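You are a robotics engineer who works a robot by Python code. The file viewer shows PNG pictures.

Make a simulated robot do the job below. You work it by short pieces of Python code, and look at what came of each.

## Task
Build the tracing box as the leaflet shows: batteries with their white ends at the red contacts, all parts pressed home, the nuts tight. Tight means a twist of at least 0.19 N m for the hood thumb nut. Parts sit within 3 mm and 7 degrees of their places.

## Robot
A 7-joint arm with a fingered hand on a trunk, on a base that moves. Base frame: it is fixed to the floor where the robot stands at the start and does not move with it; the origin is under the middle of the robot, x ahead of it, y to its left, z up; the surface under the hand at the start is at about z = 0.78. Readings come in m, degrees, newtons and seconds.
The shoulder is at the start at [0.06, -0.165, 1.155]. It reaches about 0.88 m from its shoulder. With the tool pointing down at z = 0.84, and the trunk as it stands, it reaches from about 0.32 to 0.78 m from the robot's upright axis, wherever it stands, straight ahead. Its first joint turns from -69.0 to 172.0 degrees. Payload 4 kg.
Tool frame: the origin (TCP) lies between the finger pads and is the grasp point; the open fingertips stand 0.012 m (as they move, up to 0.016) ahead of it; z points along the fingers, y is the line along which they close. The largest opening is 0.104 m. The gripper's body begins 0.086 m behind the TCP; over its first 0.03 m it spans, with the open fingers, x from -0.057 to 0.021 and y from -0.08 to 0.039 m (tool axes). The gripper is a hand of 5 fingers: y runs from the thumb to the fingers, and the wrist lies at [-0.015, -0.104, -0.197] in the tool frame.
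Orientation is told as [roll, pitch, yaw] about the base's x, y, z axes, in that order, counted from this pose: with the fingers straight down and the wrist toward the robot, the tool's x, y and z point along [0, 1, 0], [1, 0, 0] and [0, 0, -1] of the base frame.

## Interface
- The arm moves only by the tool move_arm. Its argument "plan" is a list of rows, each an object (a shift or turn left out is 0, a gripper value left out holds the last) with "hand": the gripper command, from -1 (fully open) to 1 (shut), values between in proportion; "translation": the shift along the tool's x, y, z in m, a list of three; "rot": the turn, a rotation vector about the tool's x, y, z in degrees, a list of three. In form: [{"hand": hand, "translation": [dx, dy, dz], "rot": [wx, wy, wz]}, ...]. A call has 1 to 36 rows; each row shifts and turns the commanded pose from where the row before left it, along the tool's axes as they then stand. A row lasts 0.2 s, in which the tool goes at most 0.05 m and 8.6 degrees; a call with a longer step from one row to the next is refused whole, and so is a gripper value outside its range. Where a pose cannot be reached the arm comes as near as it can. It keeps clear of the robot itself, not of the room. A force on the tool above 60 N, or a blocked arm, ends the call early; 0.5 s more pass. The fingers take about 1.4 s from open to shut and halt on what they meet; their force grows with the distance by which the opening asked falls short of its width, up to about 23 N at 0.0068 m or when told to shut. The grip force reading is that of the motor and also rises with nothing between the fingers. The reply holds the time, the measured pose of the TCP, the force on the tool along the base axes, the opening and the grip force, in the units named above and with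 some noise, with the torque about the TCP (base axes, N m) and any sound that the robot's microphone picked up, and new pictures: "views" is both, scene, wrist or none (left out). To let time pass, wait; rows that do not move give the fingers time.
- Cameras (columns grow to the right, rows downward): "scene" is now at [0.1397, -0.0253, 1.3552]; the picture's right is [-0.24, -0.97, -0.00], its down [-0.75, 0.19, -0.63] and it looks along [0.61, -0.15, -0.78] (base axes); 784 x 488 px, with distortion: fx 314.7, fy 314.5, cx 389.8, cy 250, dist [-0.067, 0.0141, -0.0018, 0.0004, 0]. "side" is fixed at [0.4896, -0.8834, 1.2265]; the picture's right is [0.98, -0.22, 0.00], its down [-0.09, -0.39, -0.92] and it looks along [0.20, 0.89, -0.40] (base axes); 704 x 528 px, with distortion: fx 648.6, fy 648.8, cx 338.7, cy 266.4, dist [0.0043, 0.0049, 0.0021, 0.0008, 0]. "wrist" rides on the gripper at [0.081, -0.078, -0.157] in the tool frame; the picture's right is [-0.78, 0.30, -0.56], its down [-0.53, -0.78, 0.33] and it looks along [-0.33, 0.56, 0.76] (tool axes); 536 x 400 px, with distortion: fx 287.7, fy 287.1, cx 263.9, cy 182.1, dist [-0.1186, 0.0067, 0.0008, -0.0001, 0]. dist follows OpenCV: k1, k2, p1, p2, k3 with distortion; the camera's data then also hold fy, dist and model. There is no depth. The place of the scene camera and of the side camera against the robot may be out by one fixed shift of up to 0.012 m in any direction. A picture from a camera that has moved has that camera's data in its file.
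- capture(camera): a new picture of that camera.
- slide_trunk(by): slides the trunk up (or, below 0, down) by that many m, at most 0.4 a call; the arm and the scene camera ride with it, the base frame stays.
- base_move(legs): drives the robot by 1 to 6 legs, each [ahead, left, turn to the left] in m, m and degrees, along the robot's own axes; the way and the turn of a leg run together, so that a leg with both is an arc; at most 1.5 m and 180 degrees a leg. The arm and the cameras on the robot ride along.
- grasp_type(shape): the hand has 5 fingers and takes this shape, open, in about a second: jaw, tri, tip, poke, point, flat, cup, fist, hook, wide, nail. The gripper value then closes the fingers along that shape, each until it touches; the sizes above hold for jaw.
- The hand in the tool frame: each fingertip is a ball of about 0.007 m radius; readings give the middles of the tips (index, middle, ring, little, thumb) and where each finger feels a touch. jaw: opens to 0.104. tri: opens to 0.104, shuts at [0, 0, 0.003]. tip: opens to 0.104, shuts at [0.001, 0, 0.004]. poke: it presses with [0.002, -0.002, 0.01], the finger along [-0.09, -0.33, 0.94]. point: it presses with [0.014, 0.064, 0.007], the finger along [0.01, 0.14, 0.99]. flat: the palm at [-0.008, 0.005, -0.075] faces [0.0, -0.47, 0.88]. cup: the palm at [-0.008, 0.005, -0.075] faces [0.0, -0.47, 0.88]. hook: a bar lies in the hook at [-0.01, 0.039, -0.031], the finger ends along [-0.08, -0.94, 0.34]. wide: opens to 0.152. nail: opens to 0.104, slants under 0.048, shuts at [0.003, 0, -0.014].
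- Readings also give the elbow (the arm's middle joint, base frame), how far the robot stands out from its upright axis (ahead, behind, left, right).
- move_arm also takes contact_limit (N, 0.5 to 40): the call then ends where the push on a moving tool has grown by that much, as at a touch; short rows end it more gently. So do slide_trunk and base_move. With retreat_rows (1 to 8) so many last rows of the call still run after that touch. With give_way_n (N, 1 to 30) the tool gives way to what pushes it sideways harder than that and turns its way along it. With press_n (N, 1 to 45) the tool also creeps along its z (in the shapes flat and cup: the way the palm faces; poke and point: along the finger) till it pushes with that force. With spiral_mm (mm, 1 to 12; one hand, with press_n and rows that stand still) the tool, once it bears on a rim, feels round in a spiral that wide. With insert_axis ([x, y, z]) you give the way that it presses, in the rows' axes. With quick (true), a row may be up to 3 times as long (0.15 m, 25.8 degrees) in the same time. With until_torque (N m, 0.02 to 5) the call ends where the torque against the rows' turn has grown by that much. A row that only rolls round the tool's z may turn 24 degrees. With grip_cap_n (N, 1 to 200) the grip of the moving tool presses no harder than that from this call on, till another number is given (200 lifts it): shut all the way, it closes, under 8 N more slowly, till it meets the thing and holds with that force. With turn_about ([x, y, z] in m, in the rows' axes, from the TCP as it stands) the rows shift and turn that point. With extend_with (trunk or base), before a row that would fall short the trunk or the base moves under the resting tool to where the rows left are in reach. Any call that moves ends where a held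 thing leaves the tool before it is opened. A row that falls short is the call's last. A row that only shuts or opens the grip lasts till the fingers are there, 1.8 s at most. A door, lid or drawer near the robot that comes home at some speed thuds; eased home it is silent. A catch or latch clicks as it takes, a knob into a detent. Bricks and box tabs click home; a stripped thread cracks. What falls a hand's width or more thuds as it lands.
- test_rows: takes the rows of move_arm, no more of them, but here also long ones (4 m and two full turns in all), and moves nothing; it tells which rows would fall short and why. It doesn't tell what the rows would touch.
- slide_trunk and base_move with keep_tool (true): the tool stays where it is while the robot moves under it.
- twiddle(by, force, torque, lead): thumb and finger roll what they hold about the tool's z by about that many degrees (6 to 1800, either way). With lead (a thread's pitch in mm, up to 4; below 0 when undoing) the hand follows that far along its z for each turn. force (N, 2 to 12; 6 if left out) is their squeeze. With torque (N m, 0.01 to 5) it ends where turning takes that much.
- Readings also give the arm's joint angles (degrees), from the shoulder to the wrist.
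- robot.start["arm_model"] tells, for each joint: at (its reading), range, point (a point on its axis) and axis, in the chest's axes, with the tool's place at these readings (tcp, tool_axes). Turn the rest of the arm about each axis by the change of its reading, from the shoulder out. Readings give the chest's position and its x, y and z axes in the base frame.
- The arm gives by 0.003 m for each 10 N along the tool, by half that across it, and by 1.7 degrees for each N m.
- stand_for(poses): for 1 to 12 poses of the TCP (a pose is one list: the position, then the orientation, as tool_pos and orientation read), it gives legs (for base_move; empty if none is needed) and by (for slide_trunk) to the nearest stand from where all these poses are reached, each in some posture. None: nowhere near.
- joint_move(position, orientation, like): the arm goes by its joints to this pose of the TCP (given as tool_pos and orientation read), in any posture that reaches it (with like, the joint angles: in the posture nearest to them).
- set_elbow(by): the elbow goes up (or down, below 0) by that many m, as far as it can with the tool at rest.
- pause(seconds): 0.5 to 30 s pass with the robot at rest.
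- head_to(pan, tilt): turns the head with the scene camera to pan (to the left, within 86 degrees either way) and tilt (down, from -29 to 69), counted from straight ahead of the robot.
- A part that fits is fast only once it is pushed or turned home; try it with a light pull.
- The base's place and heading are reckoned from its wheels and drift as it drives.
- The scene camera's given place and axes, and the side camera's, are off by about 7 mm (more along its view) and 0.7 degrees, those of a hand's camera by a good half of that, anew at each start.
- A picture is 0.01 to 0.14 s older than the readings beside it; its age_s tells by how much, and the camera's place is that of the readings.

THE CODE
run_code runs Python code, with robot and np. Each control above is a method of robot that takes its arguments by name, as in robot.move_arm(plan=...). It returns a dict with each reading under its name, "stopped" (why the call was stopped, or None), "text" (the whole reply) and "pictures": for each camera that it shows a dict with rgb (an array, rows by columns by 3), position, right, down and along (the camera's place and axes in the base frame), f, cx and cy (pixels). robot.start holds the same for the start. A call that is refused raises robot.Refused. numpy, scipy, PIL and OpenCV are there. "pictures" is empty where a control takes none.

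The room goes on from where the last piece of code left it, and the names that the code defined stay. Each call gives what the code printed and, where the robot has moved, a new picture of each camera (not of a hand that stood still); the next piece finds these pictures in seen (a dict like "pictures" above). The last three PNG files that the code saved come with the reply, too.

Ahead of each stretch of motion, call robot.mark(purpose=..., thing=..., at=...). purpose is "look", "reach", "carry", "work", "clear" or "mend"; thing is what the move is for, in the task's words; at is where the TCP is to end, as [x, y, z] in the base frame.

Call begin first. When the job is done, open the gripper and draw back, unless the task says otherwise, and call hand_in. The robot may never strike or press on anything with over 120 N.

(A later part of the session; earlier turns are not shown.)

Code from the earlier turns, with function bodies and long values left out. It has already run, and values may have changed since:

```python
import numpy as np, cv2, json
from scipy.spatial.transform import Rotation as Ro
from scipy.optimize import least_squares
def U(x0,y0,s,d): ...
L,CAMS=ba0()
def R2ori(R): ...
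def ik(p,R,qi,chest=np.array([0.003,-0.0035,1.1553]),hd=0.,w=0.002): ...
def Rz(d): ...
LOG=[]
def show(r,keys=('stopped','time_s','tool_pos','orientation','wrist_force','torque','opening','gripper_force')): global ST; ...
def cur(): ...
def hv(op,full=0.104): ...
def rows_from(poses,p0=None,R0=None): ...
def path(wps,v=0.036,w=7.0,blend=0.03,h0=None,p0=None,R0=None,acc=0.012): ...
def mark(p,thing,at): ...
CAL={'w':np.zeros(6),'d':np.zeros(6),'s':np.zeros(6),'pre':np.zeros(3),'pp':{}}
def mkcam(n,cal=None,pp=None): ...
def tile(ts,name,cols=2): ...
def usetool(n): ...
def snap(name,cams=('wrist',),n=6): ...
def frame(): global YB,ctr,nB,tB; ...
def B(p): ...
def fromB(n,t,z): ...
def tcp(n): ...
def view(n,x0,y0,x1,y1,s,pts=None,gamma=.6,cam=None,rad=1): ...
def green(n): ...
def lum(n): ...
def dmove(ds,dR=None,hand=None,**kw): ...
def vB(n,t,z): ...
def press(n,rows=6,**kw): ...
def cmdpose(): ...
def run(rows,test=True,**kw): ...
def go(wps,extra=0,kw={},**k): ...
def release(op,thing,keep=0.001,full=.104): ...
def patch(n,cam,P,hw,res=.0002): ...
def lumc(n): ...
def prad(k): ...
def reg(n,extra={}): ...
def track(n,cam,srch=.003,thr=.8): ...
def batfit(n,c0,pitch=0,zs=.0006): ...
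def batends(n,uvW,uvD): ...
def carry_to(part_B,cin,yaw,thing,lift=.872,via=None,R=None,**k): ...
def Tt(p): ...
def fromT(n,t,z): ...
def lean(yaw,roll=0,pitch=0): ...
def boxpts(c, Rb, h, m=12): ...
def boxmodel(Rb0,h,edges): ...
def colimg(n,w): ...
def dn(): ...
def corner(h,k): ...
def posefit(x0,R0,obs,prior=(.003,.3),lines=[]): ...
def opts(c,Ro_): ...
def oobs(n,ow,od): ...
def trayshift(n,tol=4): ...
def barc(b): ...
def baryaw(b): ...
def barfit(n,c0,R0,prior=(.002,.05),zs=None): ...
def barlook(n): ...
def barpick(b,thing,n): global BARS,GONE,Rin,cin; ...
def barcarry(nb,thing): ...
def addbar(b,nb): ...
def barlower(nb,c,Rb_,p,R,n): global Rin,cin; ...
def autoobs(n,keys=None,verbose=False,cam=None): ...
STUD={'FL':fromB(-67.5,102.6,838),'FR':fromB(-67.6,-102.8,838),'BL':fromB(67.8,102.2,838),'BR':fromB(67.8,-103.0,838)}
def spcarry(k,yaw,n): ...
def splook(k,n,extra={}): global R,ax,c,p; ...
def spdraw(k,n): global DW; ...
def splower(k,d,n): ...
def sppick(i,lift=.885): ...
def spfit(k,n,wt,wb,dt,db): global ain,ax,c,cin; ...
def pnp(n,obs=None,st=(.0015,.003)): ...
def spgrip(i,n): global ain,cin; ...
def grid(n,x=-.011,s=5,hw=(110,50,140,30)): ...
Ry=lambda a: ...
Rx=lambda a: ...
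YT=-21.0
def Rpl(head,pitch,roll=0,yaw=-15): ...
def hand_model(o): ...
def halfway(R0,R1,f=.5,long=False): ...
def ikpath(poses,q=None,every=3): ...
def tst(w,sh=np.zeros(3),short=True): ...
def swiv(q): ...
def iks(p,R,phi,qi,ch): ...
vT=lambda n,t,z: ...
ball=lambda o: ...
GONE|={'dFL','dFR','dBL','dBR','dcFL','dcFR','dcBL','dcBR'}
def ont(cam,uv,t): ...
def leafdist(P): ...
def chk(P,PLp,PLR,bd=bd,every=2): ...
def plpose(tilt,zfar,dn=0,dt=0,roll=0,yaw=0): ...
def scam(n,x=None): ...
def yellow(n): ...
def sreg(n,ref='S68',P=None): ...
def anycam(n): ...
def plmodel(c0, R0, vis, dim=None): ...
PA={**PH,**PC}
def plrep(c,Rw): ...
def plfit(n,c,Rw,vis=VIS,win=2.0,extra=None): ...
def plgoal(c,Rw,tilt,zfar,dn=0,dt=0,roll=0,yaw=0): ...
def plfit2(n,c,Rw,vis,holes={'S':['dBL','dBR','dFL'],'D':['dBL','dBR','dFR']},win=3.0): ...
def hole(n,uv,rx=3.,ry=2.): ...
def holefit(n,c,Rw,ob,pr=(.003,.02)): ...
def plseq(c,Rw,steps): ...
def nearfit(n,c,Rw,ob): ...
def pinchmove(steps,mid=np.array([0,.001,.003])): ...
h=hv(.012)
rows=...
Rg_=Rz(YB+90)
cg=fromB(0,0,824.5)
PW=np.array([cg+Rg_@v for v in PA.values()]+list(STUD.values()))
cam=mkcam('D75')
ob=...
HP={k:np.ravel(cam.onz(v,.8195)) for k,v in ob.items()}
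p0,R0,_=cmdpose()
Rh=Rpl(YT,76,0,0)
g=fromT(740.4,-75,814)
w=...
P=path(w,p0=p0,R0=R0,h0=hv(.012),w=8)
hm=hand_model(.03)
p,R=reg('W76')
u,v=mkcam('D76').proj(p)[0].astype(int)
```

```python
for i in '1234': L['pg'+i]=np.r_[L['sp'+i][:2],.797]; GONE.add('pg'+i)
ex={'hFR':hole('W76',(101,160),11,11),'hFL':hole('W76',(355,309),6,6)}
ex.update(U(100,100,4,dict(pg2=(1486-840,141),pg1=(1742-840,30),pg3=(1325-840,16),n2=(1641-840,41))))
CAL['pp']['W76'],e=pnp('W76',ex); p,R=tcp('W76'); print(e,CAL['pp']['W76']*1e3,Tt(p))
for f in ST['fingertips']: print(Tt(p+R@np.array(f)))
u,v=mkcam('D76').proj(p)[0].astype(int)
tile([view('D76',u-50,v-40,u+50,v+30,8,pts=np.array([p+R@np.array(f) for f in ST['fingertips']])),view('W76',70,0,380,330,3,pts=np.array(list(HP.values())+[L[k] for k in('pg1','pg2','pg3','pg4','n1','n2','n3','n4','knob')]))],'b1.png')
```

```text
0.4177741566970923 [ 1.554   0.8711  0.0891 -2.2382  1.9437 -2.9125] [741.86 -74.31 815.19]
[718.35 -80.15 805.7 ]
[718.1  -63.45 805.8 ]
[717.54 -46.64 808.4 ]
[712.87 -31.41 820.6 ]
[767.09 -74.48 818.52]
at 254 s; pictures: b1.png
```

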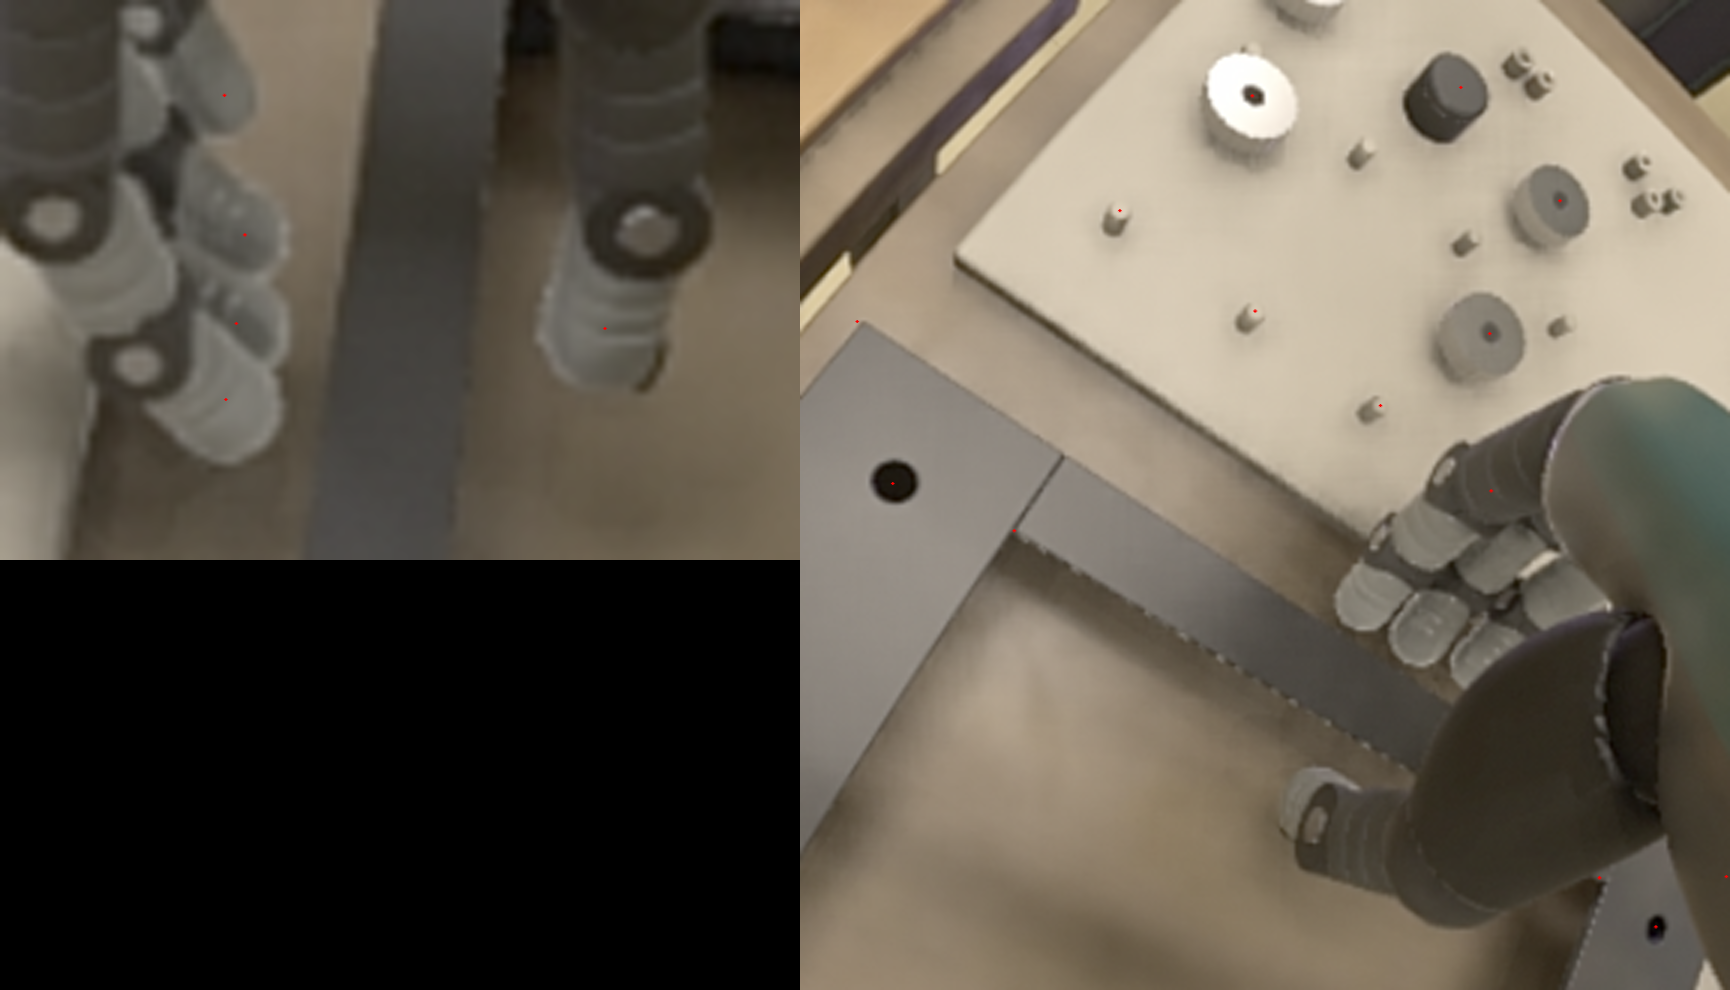

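```python
pc,Rc,_=cmdpose()
run([{'translation':[float(v) for v in Rc.T@vT(-1.3,-.5,-1.5)],'hand':hv(.024)},{'hand':1}],grip_cap_n=200); print(ST['fingertips'])
pc,Rc,_=cmdpose(); mark('carry','hood',fromB(-81,0,828))
go([(pc+vT(-6,0,45),Rc)],v=.014,acc=.005,extra=2); print(ST['fingertips'])
GONE|={'hFL','hFR','hBL','hBR','hcBL','hcBR','hcFR'}
snap('77',('wrist','side','scene'))
tile([view('D77',330,270,610,528,4),view('W77',0,50,400,400,2.5)],'b1.png')
```

```text
stopped=None | time_s=255.3 | tool_pos=[0.6635, -0.3354, 0.8123] | orientation=[0.1, 13.6, 159.2] | wrist_force=[0.7, 0.4, -0.1] | torque=[0.08, 0.14, -0.01] | opening=0.0094 | gripper_force=23.0
    touch : [[0.0067, 0.0063, 0.0016], [-0.0096, 0.0043, 0.0005], [-0.026, 0.0024, -0.0025], [-0.0424, 0.0029, -0.0089], [0.0017, -0.0089, -0.0118]]
    joints allow a turn about the tool's z of : [120.0, -170.0]
    B [ 115.02 -426.45  812.3 ] q [74.6, 47.1, -87.4, 55.9, -82.7, 97.3, 29.2] elbow [0.4049, -0.3642, 1.1035]
[[0.0061, 0.0101, 0.0045], [-0.0102, 0.0092, 0.0032], [-0.0266, 0.0076, 0.0003], [-0.0429, 0.0071, -0.014], [0.0027, -0.0082, 0.0008]]
stopped=None | time_s=257.5 | tool_pos=[0.6575, -0.3345, 0.8586] | orientation=[0.0, 13.7, 159.2] | wrist_force=[0.1, -0.4, -2.9] | torque=[0.04, 0.08, 0.01] | opening=0.0074 | gripper_force=22.8
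    mean force : [0.05, 0.06, -2.01]
    touch : [[0.0051, 0.0051, -0.0001], [-0.0098, 0.0011, 0.0008], [-0.0261, -0.0006, -0.0045], [-0.0426, 0.0, -0.0107], [0.0007, -0.0045, -0.0072]]
    joints allow a turn about the tool's z of : [120.0, -220.0]
    B [ 109.02 -427.36  858.6 ] q [78.4, 50.3, -86.2, 61.9, -81.9, 101.6, 32.8] elbow [0.3965, -0.3828, 1.1224]
[[0.0035, 0.0064, 0.0034], [-0.011, 0.006, 0.002], [-0.0279, 0.0042, -0.0008], [-0.0417, 0.0055, -0.0127], [0.001, -0.0057, 0.0005]]
at 258 s; pictures: scene, wrist, side
```

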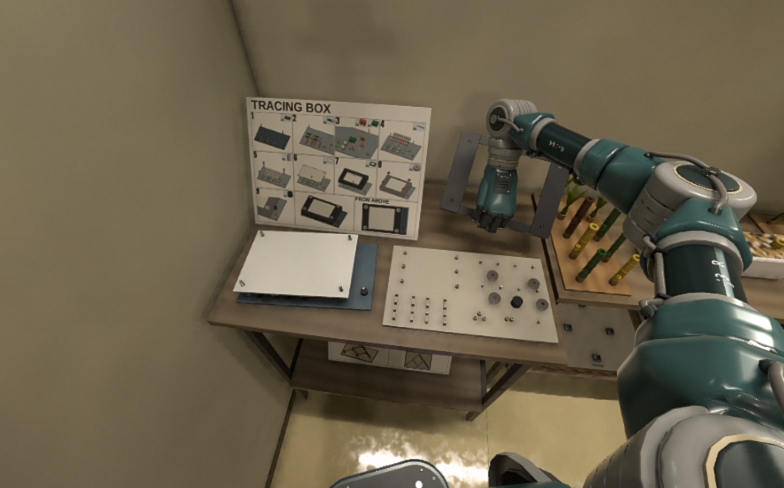

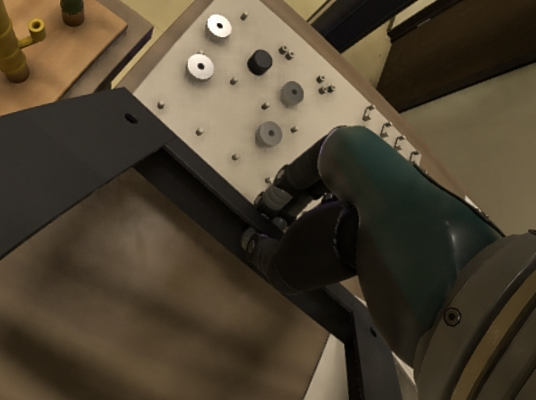

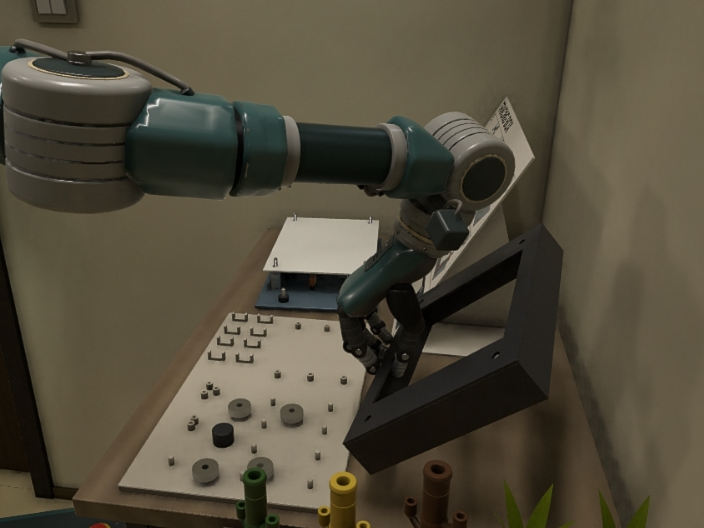

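```python
tile([view('D77',325,270,455,400,8,gamma=.45),view('W77',190,150,330,310,6.5,gamma=.45)],'b2.png')
tile([view('D77',330,210,580,490,5,gamma=.5)],'b3.png')
r=robot.pause(seconds=.5) if False else None
print(LOG[-2]['text'])
```

```text
time_s: 255.3
tool_pos: [0.6635, -0.3354, 0.8123]
orientation: [0.1, 13.6, 159.2]
wrist_force: [0.7, 0.4, -0.1]
torque: [0.08, 0.14, -0.01]
opening: 0.0094
gripper_force: 23.0
shape: jaw
fingertips: [[0.0061, 0.0101, 0.0045], [-0.0102, 0.0092, 0.0032], [-0.0266, 0.0076, 0.0003], [-0.0429, 0.0071, -0.014], [0.0027, -0.0082, 0.0008]]
touch: [[0.0067, 0.0063, 0.0016], [-0.0096, 0.0043, 0.0005], [-0.026, 0.0024, -0.0025], [-0.0424, 0.0029, -0.0089], [0.0017, -0.0089, -0.0118]]
joint angles: [74.6, 47.1, -87.4, 55.9, -82.7, 97.3, 29.2]
elbow: [0.4049, -0.3642, 1.1035]
joints allow a turn about the tool's z of: [120.0, -170.0]
trunk travel left (down, up): [-0.665, 0.245]
robot x, y, heading: [0.1095, 0.0341, 0.0]
stands out: [0.663, 0.24, 0.24, 0.47]
chest position: [0.1131, 0.03, 1.1703]
chest axes: [[1.0, -0.0014, -0.0032], [0.0014, 1.0, 0.0036], [0.0032, -0.0036, 1.0]]
head pan, tilt: [-14.1, 50.8]
at 258 s; pictures: b2.png, b3.png
```

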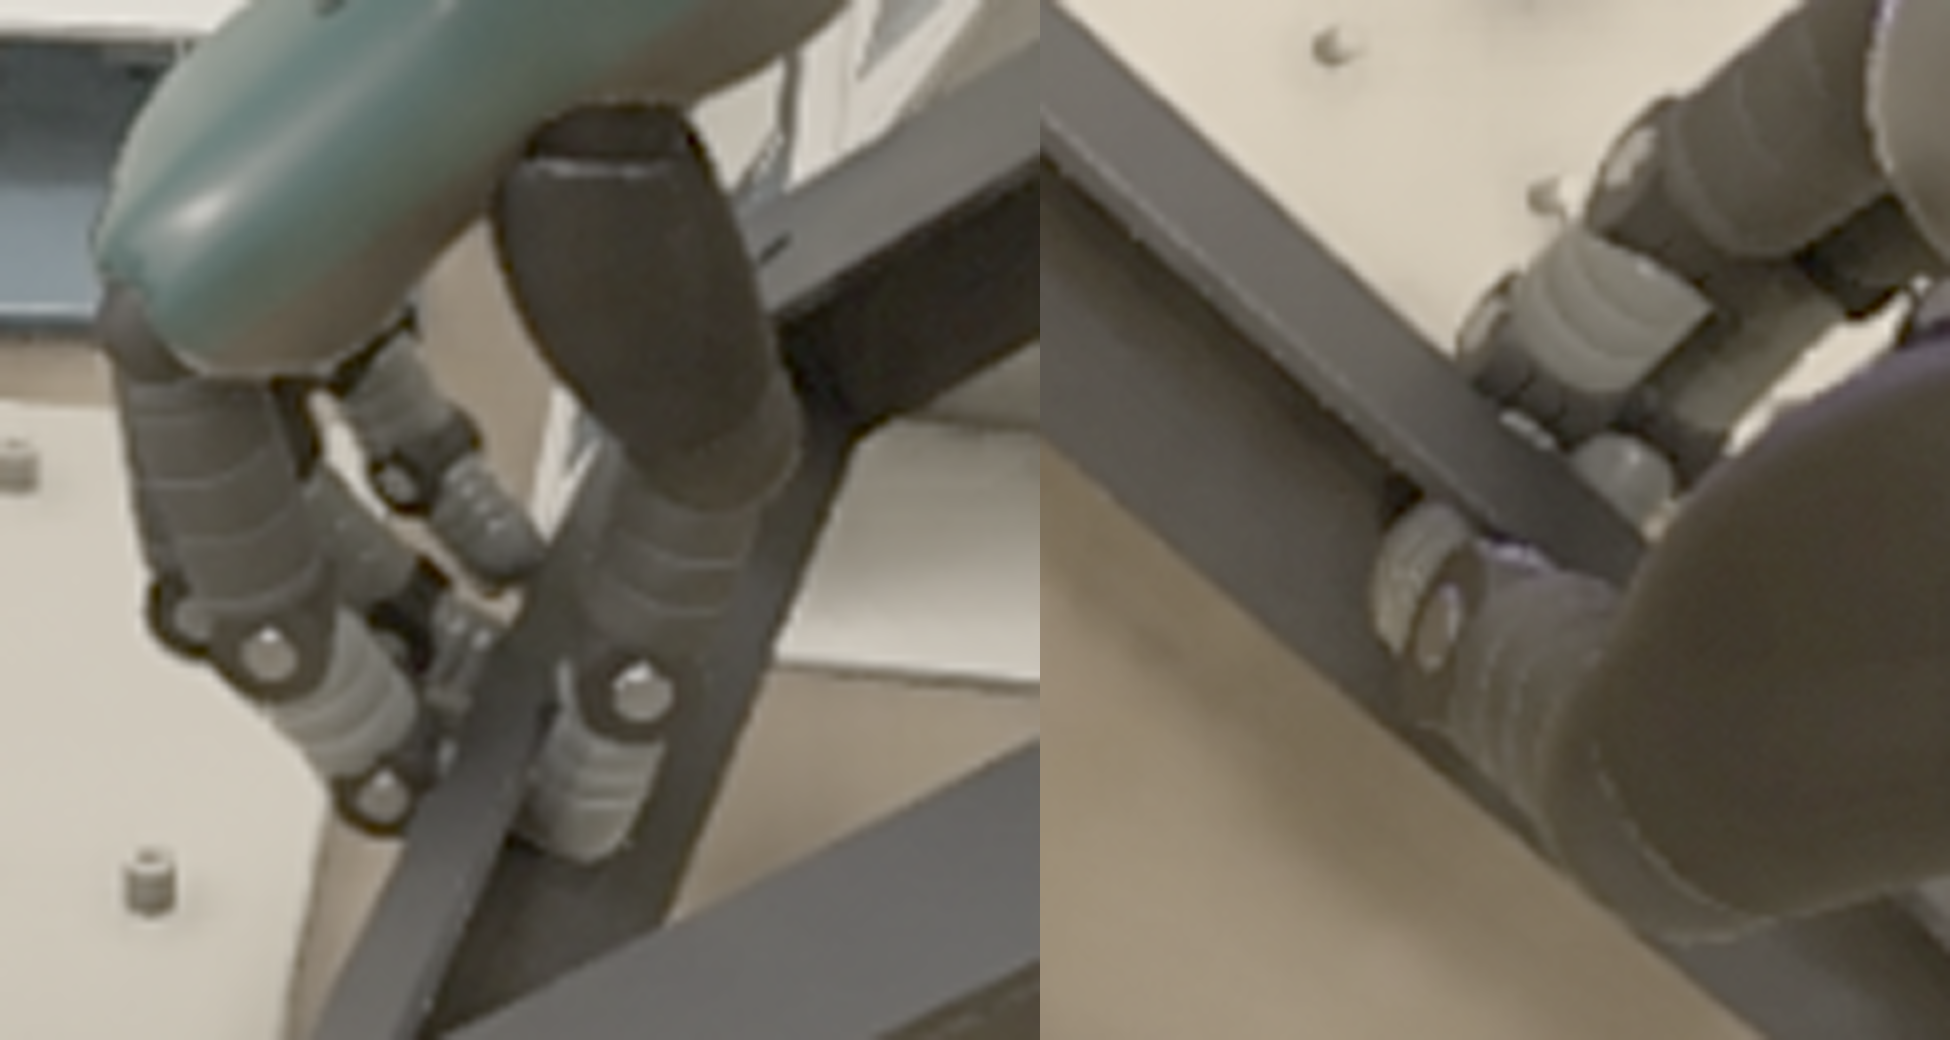

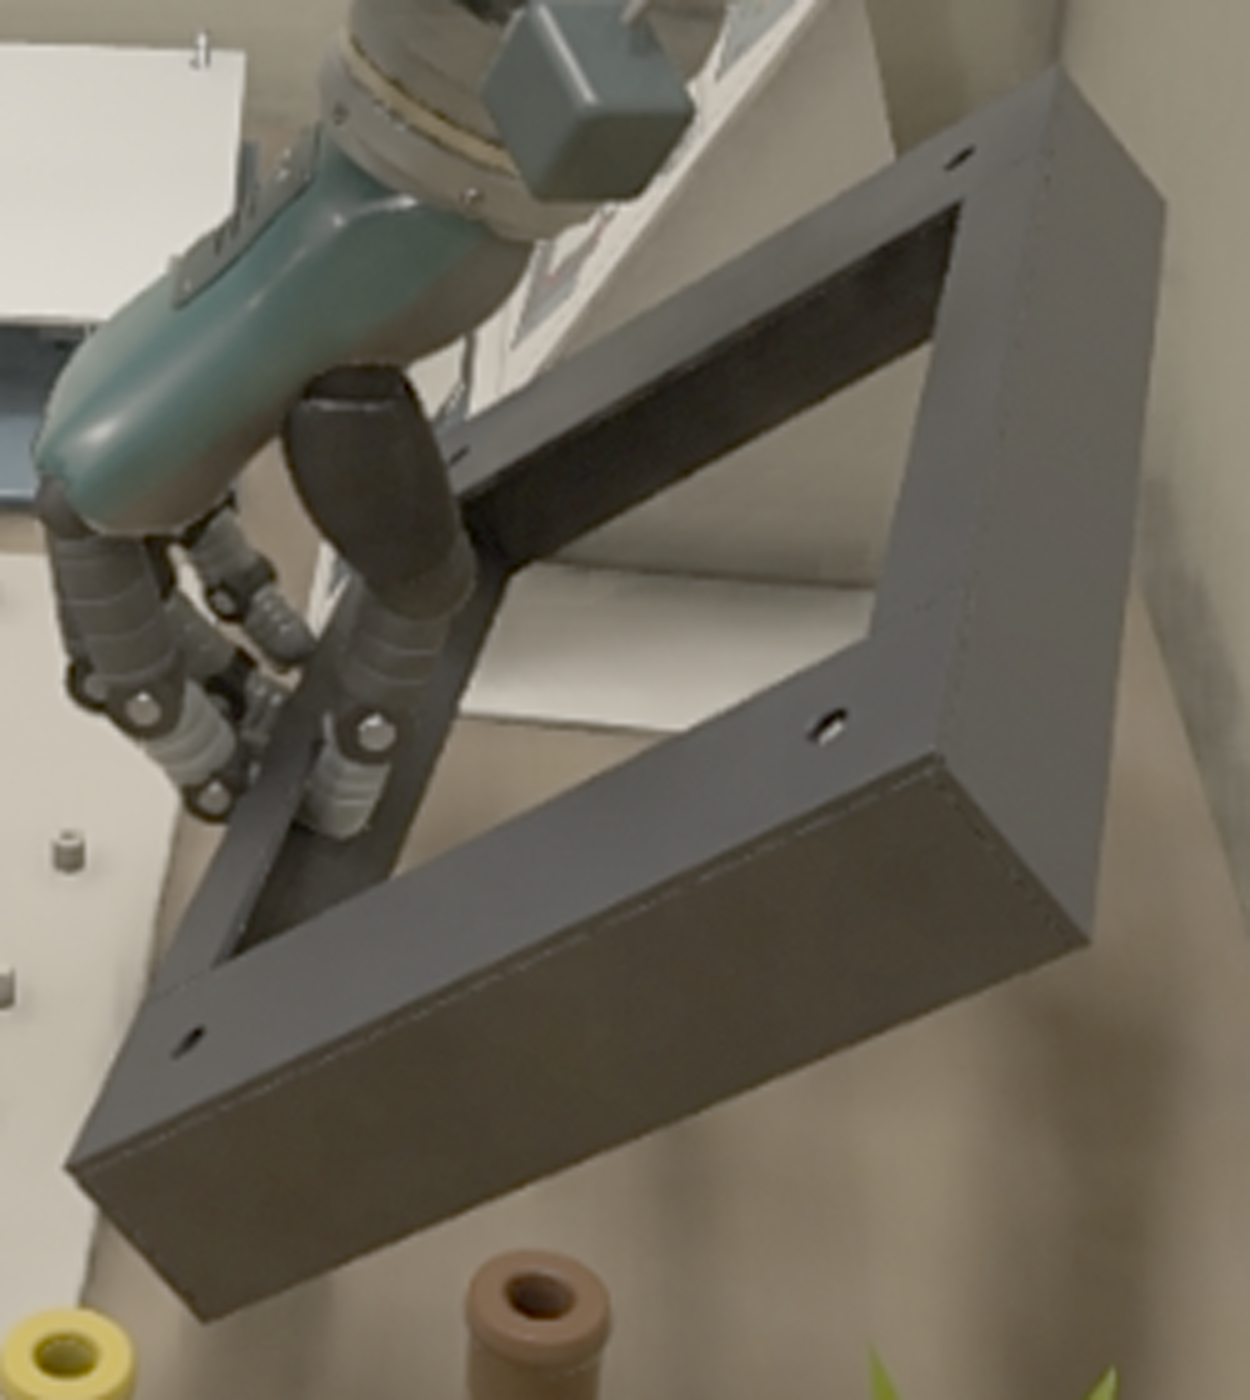

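```python
# hood frame: x = n (away from the robot), y = t (left), origin centre of the top face
HD=[.0897,.1235,.0375]
HA={}
for nm,sx,sy in(('FL',-1,1),('FR',-1,-1),('BL',1,1),('BR',1,-1)):
    HA['o'+nm]=np.array([sx*HD[0],sy*HD[1],0]); HA['b'+nm]=np.array([sx*HD[0],sy*HD[1],-HD[2]]); HA['h'+nm]=np.array([sx*.068,sy*.103,0]); HA['w'+nm]=np.array([sx*.072,sy*.080,0])
def hoodrep(c,Rw):
    e=Ro.from_matrix(Rz(YB).T@Rw).as_euler('ZYX',degrees=True); print('centre',B(c),'yaw,pitch(far down),roll(left up)',e.round(2))
    for k in STUD: print('  ',k,'hole(under)-stud',(B(c+Rw@(HA['h'+k]-[0,0,.0025]))-B(STUD[k])).round(2),' skirt',B(c+Rw@HA['b'+k]))
def hoodpts(ob,c,Rw,sig={},pr=(.02,.3)):
    def f(x):
        Q=Ro.from_rotvec(x[3:]).as_matrix()@Rw
        return np.r_[np.concatenate([(anycam(m).proj(c+x[:3]+Q@HA[h])[0]-uv)/sig.get(m[0],.3)/(1 if h[0]=='h' else 1.7) for m in ob for h,uv in ob[m].items()]),x[:3]/pr[0],x[3:]/pr[1]]
    o=least_squares(f,np.zeros(6),x_scale=.001,loss='soft_l1'); c=c+o.x[:3]; Rw=Ro.from_rotvec(o.x[3:]).as_matrix()@Rw
    for m in ob: print(m,{h:(anycam(m).proj(c+Rw@HA[h])[0]-uv).round(1).tolist() for h,uv in ob[m].items()})
    hoodrep(c,Rw); return c,Rw
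p,R=cur()
ob={'D77':U(330,210,5,dict(oFR=(67,1166),oBR=(940,755),oBL=(1058,64),bFR=(207,1322),bBR=(1089,941),bBL=(1166,203),hFR=(189,1042),hBR=(828,726),hBL=(959,157),hFL=(459,454),wBL=(962,201),wBR=(869,638))),
    'W77':dict(hFR=np.array([131.,118]),hFL=np.array([373.,333]),oFR=np.array([125.,87]))}
ch_,Rh_=hoodpts(ob,fromT(795,-75,910),Rz(YT)@Ry(-35),{'W':1.5})
HDp=R.T@(ch_-p); HDR=R.T@Rh_
for f in ST['fingertips']+[[0,0,0]]: print((Rh_.T@(p+R@np.array(f)-ch_)*1e3).round(1))
def hoodtool(z,pitch=0,dn=0,dt=0,roll=0,yaw=0,head=None):
    Rw=Rz((YB if head is None else head)+yaw)@Ry(pitch)@Rx(roll); c=fromB(dn,dt,z); Rt=Rw@HDR.T; return c-Rt@HDp,Rt
pt,Rt=hoodtool(845); print(B(pt),R2ori(Rt))
for dz in (0,.05,.1,.15,.2):
    pc,Rc,_=cmdpose()
    w=[(fromT(600,-70,900),Rc),(fromT(545,60,900),Rc),hoodtool(920,-20),hoodtool(885),hoodtool(840,5),hoodtool(835,8)]
    print(dz,tst(w,np.array([0,0,dz])))
    q,e1,e2=ik(*hoodtool(840,5),np.array([81,6,-99,69,-73,81,78.]),chest=np.array(ST['chest position'])+[0,0,dz]); print('   ',q.round(0),e1,e2)
```

```text
D77 {'oFR': [-0.4, -0.1], 'oBR': [-1.0, -0.8], 'oBL': [0.1, -0.1], 'bFR': [-1.0, -0.9], 'bBR': [0.2, -0.3], 'bBL': [-0.1, -0.5], 'hFR': [0.1, 0.5], 'hBR': [0.2, 0.9], 'hBL': [0.2, 0.1], 'hFL': [-0.8, 0.3], 'wBL': [0.7, -0.9], 'wBR': [-0.0, -0.2]}
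W77 {'hFR': [-0.5, 1.8], 'hFL': [1.1, 0.7], 'oFR': [0.3, 1.8]}
centre [ 163.59 -445.08  926.5 ] yaw,pitch(far down),roll(left up) [-18.73 -41.31   6.33]
   FL hole(under)-stud [ 210.14 -432.19   50.27]  skirt [ 155.32 -308.3   849.51]
   FR hole(under)-stud [ 158.67 -425.5    33.22]  skirt [  93.49 -546.56  829.07]
   BL hole(under)-stud [ 171.59 -464.6   140.04]  skirt [ 282.94 -351.58  967.93]
   BR hole(under)-stud [ 120.02 -458.11  122.99]  skirt [ 221.11 -589.84  947.49]
[-94.3  -7.  -13.2]
[-96.2   7.3 -11.2]
[-96.6  24.3  -8.5]
[-94.9  37.9   3.5]
[-83.   -2.  -16.1]
[-87.9  -2.2 -13. ]
[-87.91  -2.19 832.03] [ -4.2206 -27.8006 176.1012]
0 would fall short: row 4, 5, 6 (row 4: joint 6 at its end (1 is at the shoulder); short by 0.005 m and 10.0 degrees; no clear posture reaches the last 
    [  79.  -15. -145.   19.   -1.  115.   33.] 0.02101590713654986 7.562873551424852
0.05 would fall short: row 4, 5, 6 (row 4: joint 6 at its end (1 is at the shoulder); short by 0.007 m and 14.0 degrees; no clear posture reaches the last 
    [  72.  -17. -146.   11.   -4.  115.   30.] 0.02862144042590866 9.121732193803489
0.1 would fall short: row 4, 5, 6 (row 4: joint 2, 4 at its end (1 is at the shoulder); short by 0.01 m and 18.0 degrees; no clear posture reaches the las
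    [ 64. -16. -99.   7. -55. 113.  30.] 0.03847691643916351 11.679179367764402
0.15 would fall short: row 3, 4, 5, 6 (row 3: the arm is stretched; short by 0.016 m and 2.0 degrees; no clear posture reaches the last pose from here; it 
    [  61.  -15. -100.    7.  -57.  107.   27.] 0.04806803627934198 15.047561656009936
0.2 would fall short: row 3, 4, 5, 6 (row 3: the arm is stretched; short by 0.039 m and 4.0 degrees; no clear posture reaches the last pose from here; it 
    [  58.  -15. -105.    7.  -54.  101.   24.] 0.05870618248424877 18.719782414327337
at 258 s; pictures: scene, wrist, side
```

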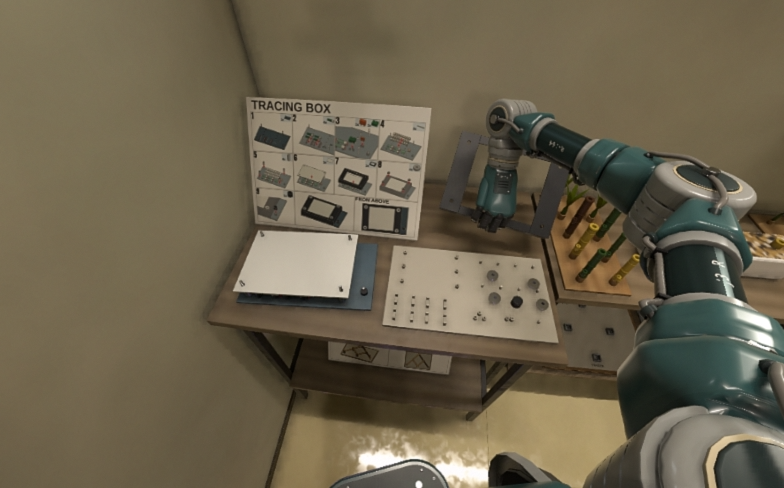

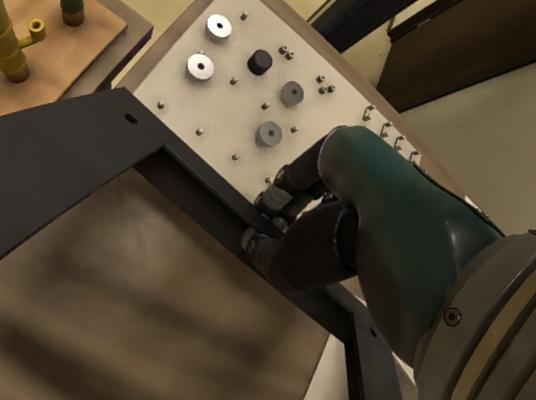

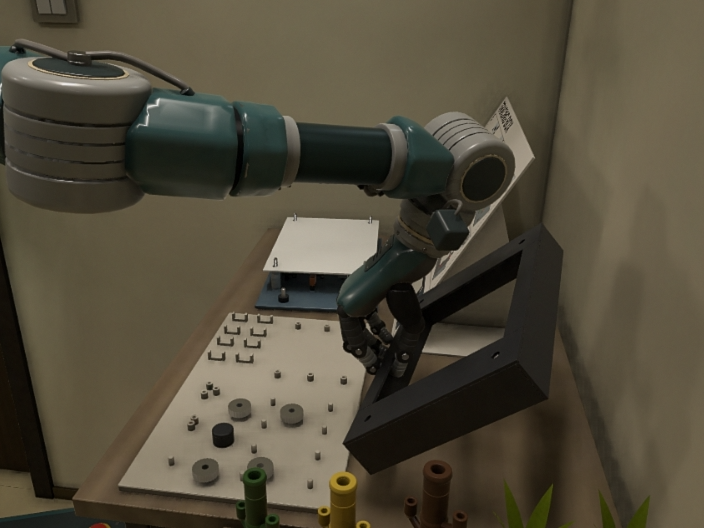

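```python
pc,Rc,_=cmdpose()
def setdown(tilt,frac=.6,cn=735,ct=-62,gap=.004):
    e=Ro.from_matrix(Rz(YT).T@Rh_).as_euler('ZYX',degrees=True)
    Rw=Rz(YT+e[0]*(1-frac))@Ry(-tilt)@Rx(e[2]*(1-frac)); fe=np.array([-HD[0],0,-.012]); c=fromT(cn,ct,0)-Rw@fe
    c[2]+=.782+gap-min((c+Rw@HA[k])[2] for k in HA); Rt=Rw@HDR.T; return c-Rt@HDp,Rt,c,Rw
for tilt in (30,25,20,15,10):
    pt,Rt,c,Rw=setdown(tilt); print(tilt,Tt(pt),R2ori(Rt).round(1),tst([(pt,Rt)])[:90],ik(pt,Rt,np.array(ST['joint angles']),chest=np.array(ST['chest position']))[0].round(0))
# plants: triangulate the leaf tips and bamboo tops
tile([view('D75',220,450,660,528,4),view('S75',535,160,640,260,6),view('W68',0,0,200,260,3)],'b1.png',cols=1)
for pit in (87,80,75):
    Rr_=Rpl(YT+90,pit,0,0); Rr2=Rpl(YB+90,pit,0,0); g=fromT(822,-164,816)
    w=[(fromT(750,-70,880),Rc),(g+[0,0,.05],Rr_),(g,Rr_),(g+[0,0,.06],Rr_),(fromT(620,-160,890),Rr_),(fromT(600,0,890),Rr_),(fromB(0,-102,890),Rr2),(fromB(0,-102,828),Rr2)]
    print(pit,tst(w))
    if pit==87: ikpath(path(w,p0=pc,R0=Rc),every=4)
```

```text
30 [736.85 -64.35 812.75] [  0.3   2.  166. ] every row is in reach [  80.   33. -107.   32.  -68.  105.   12.]
25 [736.84 -64.35 813.82] [ -0.9  -2.9 166. ] every row is in reach [ 75.  22. -96.   9. -80. 114.  -1.]
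20 [736.81 -64.34 814.67] [ -2.   -7.8 166.1] would fall short: row 1 (row 1: joint 6 at its end (1 is at the shoulder); short by 0.011  [  77.   21. -123.    8.  -54.  115.   -3.]
15 [736.77 -64.34 815.3 ] [ -3.2 -12.6 166.3] would fall short: row 1 (row 1: joint 6 at its end (1 is at the shoulder); short by 0.016  [  78.   21. -147.   10.  -30.  115.   -4.]
10 [736.71 -64.33 815.71] [ -4.4 -17.5 166.6] would fall short: row 1 (row 1: joint 6 at its end (1 is at the shoulder); short by 0.02 m [  80.   22. -147.   13.  -30.  115.   -4.]
87 every row is in reach
0 [738.6  -73.94 864.8 ] [  88.   49. -104.   60.  -71.   95.   30.] 0.0 0.0
4 [766.02 -90.91 876.89] [  90.   43. -110.   50.  -76.  101.    7.] 0.0 0.0
8 [ 787.96 -119.56  872.62] [  89.   41. -111.   47.  -88.  101.  -21.] 0.0 0.0
12 [ 809.9  -148.2   868.35] [  88.   43. -109.   50. -102.   95.  -46.] 0.0 0.0
16 [ 822.   -164.    832.22] [  83.   45. -105.   50. -111.   88.  -59.] 0.0 0.0
20 [ 726.73 -162.11  882.6 ] [  94.   61. -111.   85. -110.   98.  -44.] 0.0 0.0
24 [ 615.67 -125.39  890.  ] [  98.   68. -114.  112. -108.  104.  -25.] 0.0 0.0
28 [600.46  15.53 890.  ] [ 104.   43. -123.  107.  -91.   99.   -8.] 0.0 0.0
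32 [602.26 157.38 890.  ] [ 103.   19. -122.   90.  -80.   97.   -7.] 0.0 0.0
36 [603.46 240.81 847.51] [  94.    5. -119.   72.  -82.   98.  -10.] 0.0 0.0
38 [603.46 240.81 828.  ] [  91.    5. -118.   70.  -85.   98.  -10.] 0.0 0.0
80 every row is in reach
75 every row is in reach
at 258 s; pictures: scene, wrist, side, b1.png
```

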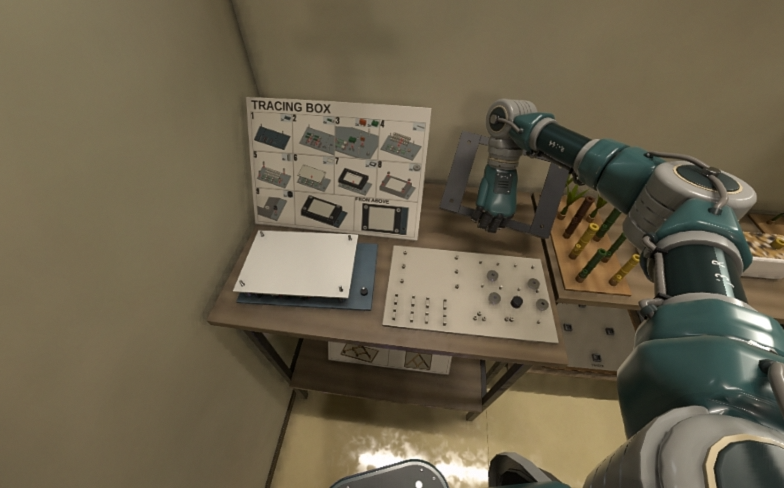

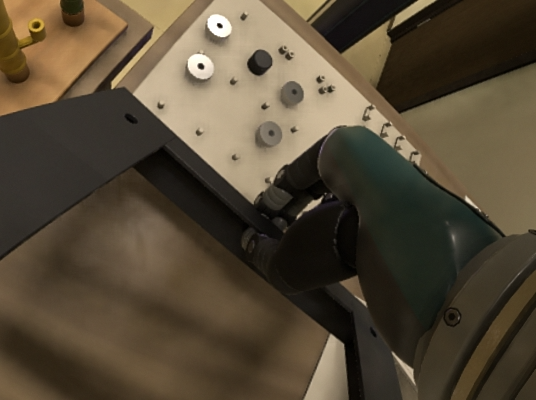

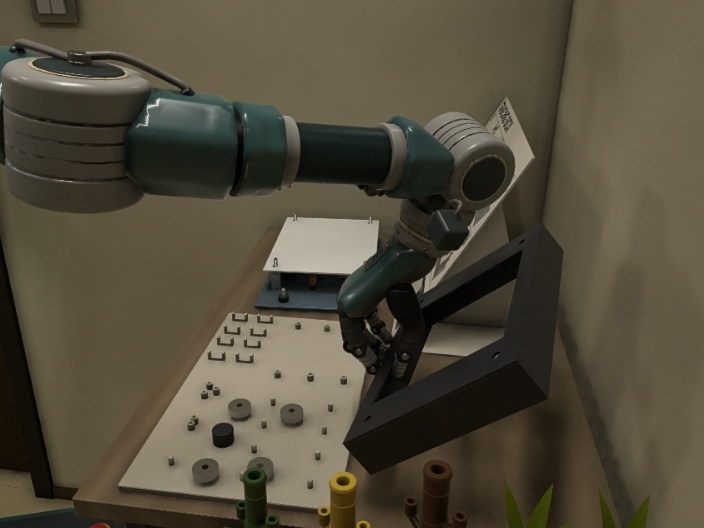

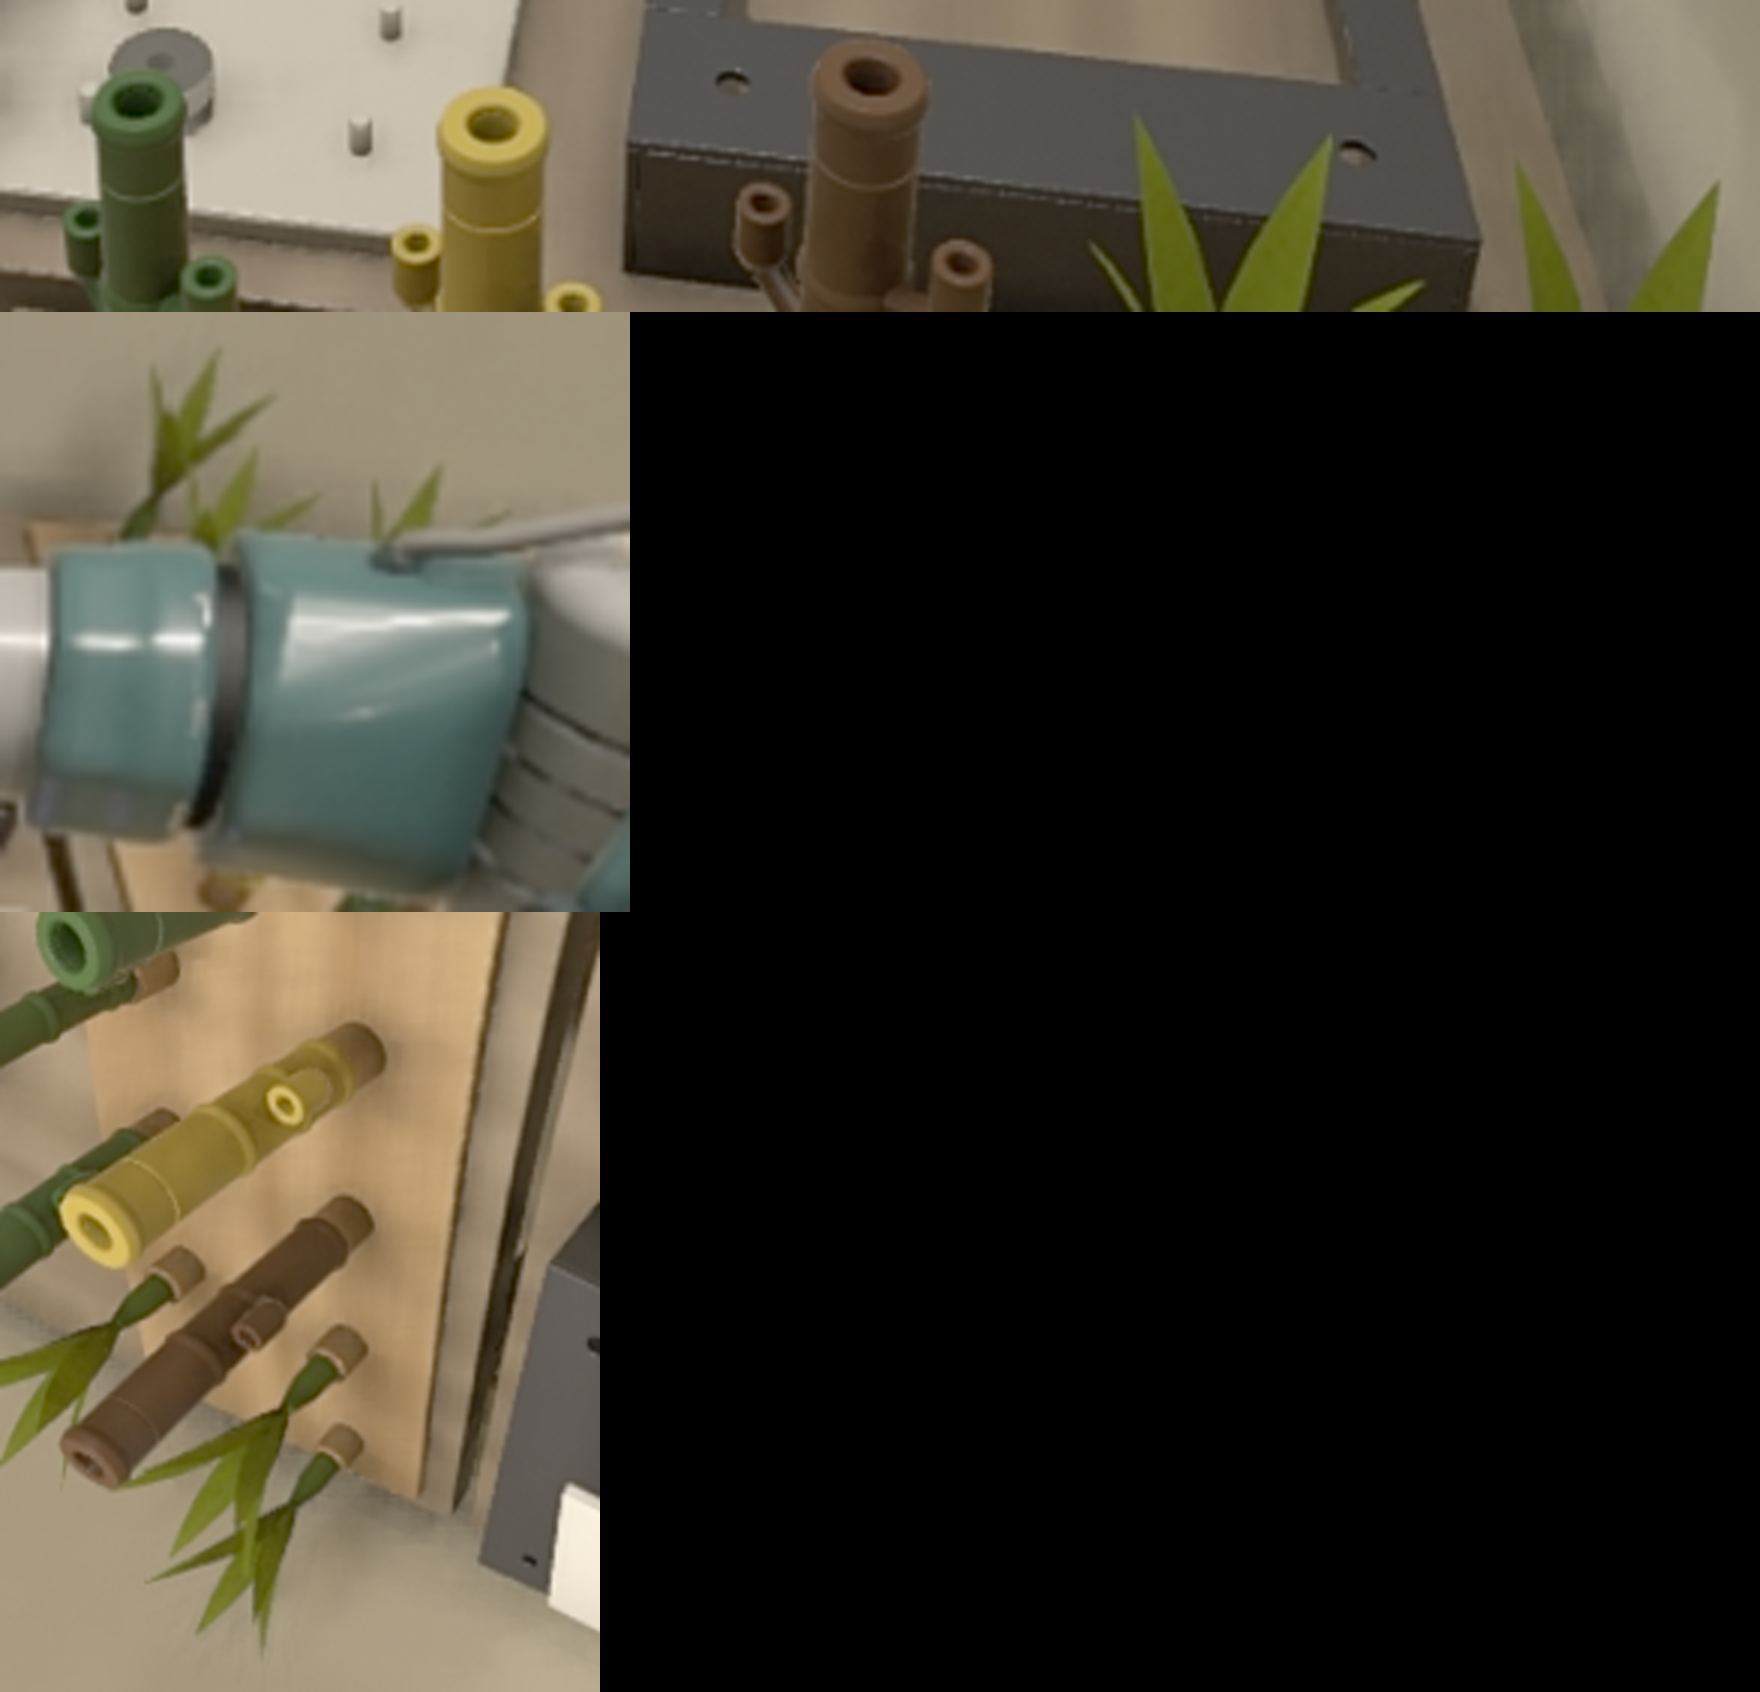

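```python
def tri2(ob):
    o=least_squares(lambda x:np.concatenate([anycam(n).proj(x)[0]-uv for n,uv in ob.items()]),fromT(800,-280,880),x_scale=.01); return o.x,o.fun.round(1)
for nm,ob in dict(brown={'D75':(437,469),'W68':(30,183)},yellow={'D75':(343,481),'W68':(32,105)},leaf={'D75':(504,478.7),'W68':(83,223)},leaf2={'D75':(552.7,483),'W68':(57,215)}).items():
    x,e=tri2(ob); print(nm,Tt(x),e)
pt,Rt,c,Rw=setdown(30,ct=-65)
pc,Rc,_=cmdpose(); P=path([(pt,Rt)],p0=pc,R0=Rc,v=.012,w=3,acc=.005)
chk(P,HDp,HDR,np.array([[x,y,z] for x in np.linspace(-HD[0],HD[0],9) for y in(-HD[1],HD[1]) for z in(0,-HD[2])]),1)
mark('mend','hood',pt)
run(rows_from(P,pc,Rc)+[{'translation':[0,0,0]}]*2)
snap('78',('wrist','side'))
PW=np.array([c+Rw@v for v in HA.values()])
tile([view('D78',330,230,610,528,4,pts=PW)],'b1.png')
```

```text
brown [ 779.08 -280.88  913.09] [-0.8  0.9  0.1  1.4]
yellow [ 712.72 -280.7   892.75] [-1.5  1.   0.2  1.6]
leaf [ 832.33 -252.67  893.04] [ 4.  -5.7 -0.8 -9.2]
leaf2 [ 856.89 -276.22  903.99] [-3.4  5.1  0.8  9. ]
0 [734. -75. 856.] leaf 47 zmin 827 tmax 49 nmax 903
1 [734. -74. 850.] leaf 46 zmin 821 tmax 50 nmax 905
2 [735. -73. 842.] leaf 45 zmin 814 tmax 52 nmax 907
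3 [735. -71. 833.] leaf 42 zmin 806 tmax 54 nmax 909
4 [736. -70. 825.] leaf 40 zmin 798 tmax 56 nmax 911
5 [736. -68. 818.] leaf 38 zmin 791 tmax 57 nmax 912
6 [737. -68. 814.] leaf 36 zmin 787 tmax 58 nmax 912
7 [737. -67. 813.] leaf 36 zmin 786 tmax 58 nmax 912
stopped=None | time_s=259.6 | tool_pos=[0.6638, -0.3267, 0.8133] | orientation=[0.3, 2.2, 165.9] | wrist_force=[-0.3, -0.2, -1.6] | torque=[0.04, 0.14, 0.0] | opening=0.0062 | gripper_force=23.4
    mean force : [-0.24, -0.01, -1.35]
    touch : [[0.005, 0.0042, 0.0009], [-0.0102, 0.0006, 0.0], [-0.026, -0.0002, -0.0028], [-0.0417, 0.0008, -0.0087], [0.0008, -0.0054, -0.0068]]
    joints allow a turn about the tool's z of : [140.0, -200.0]
    B [ 112.73 -418.05  813.3 ] q [75.3, 35.5, -89.5, 35.5, -82.4, 109.3, 14.8] elbow [0.4497, -0.3127, 1.0982]
at 260 s; pictures: scene, wrist, side, b1.png
```

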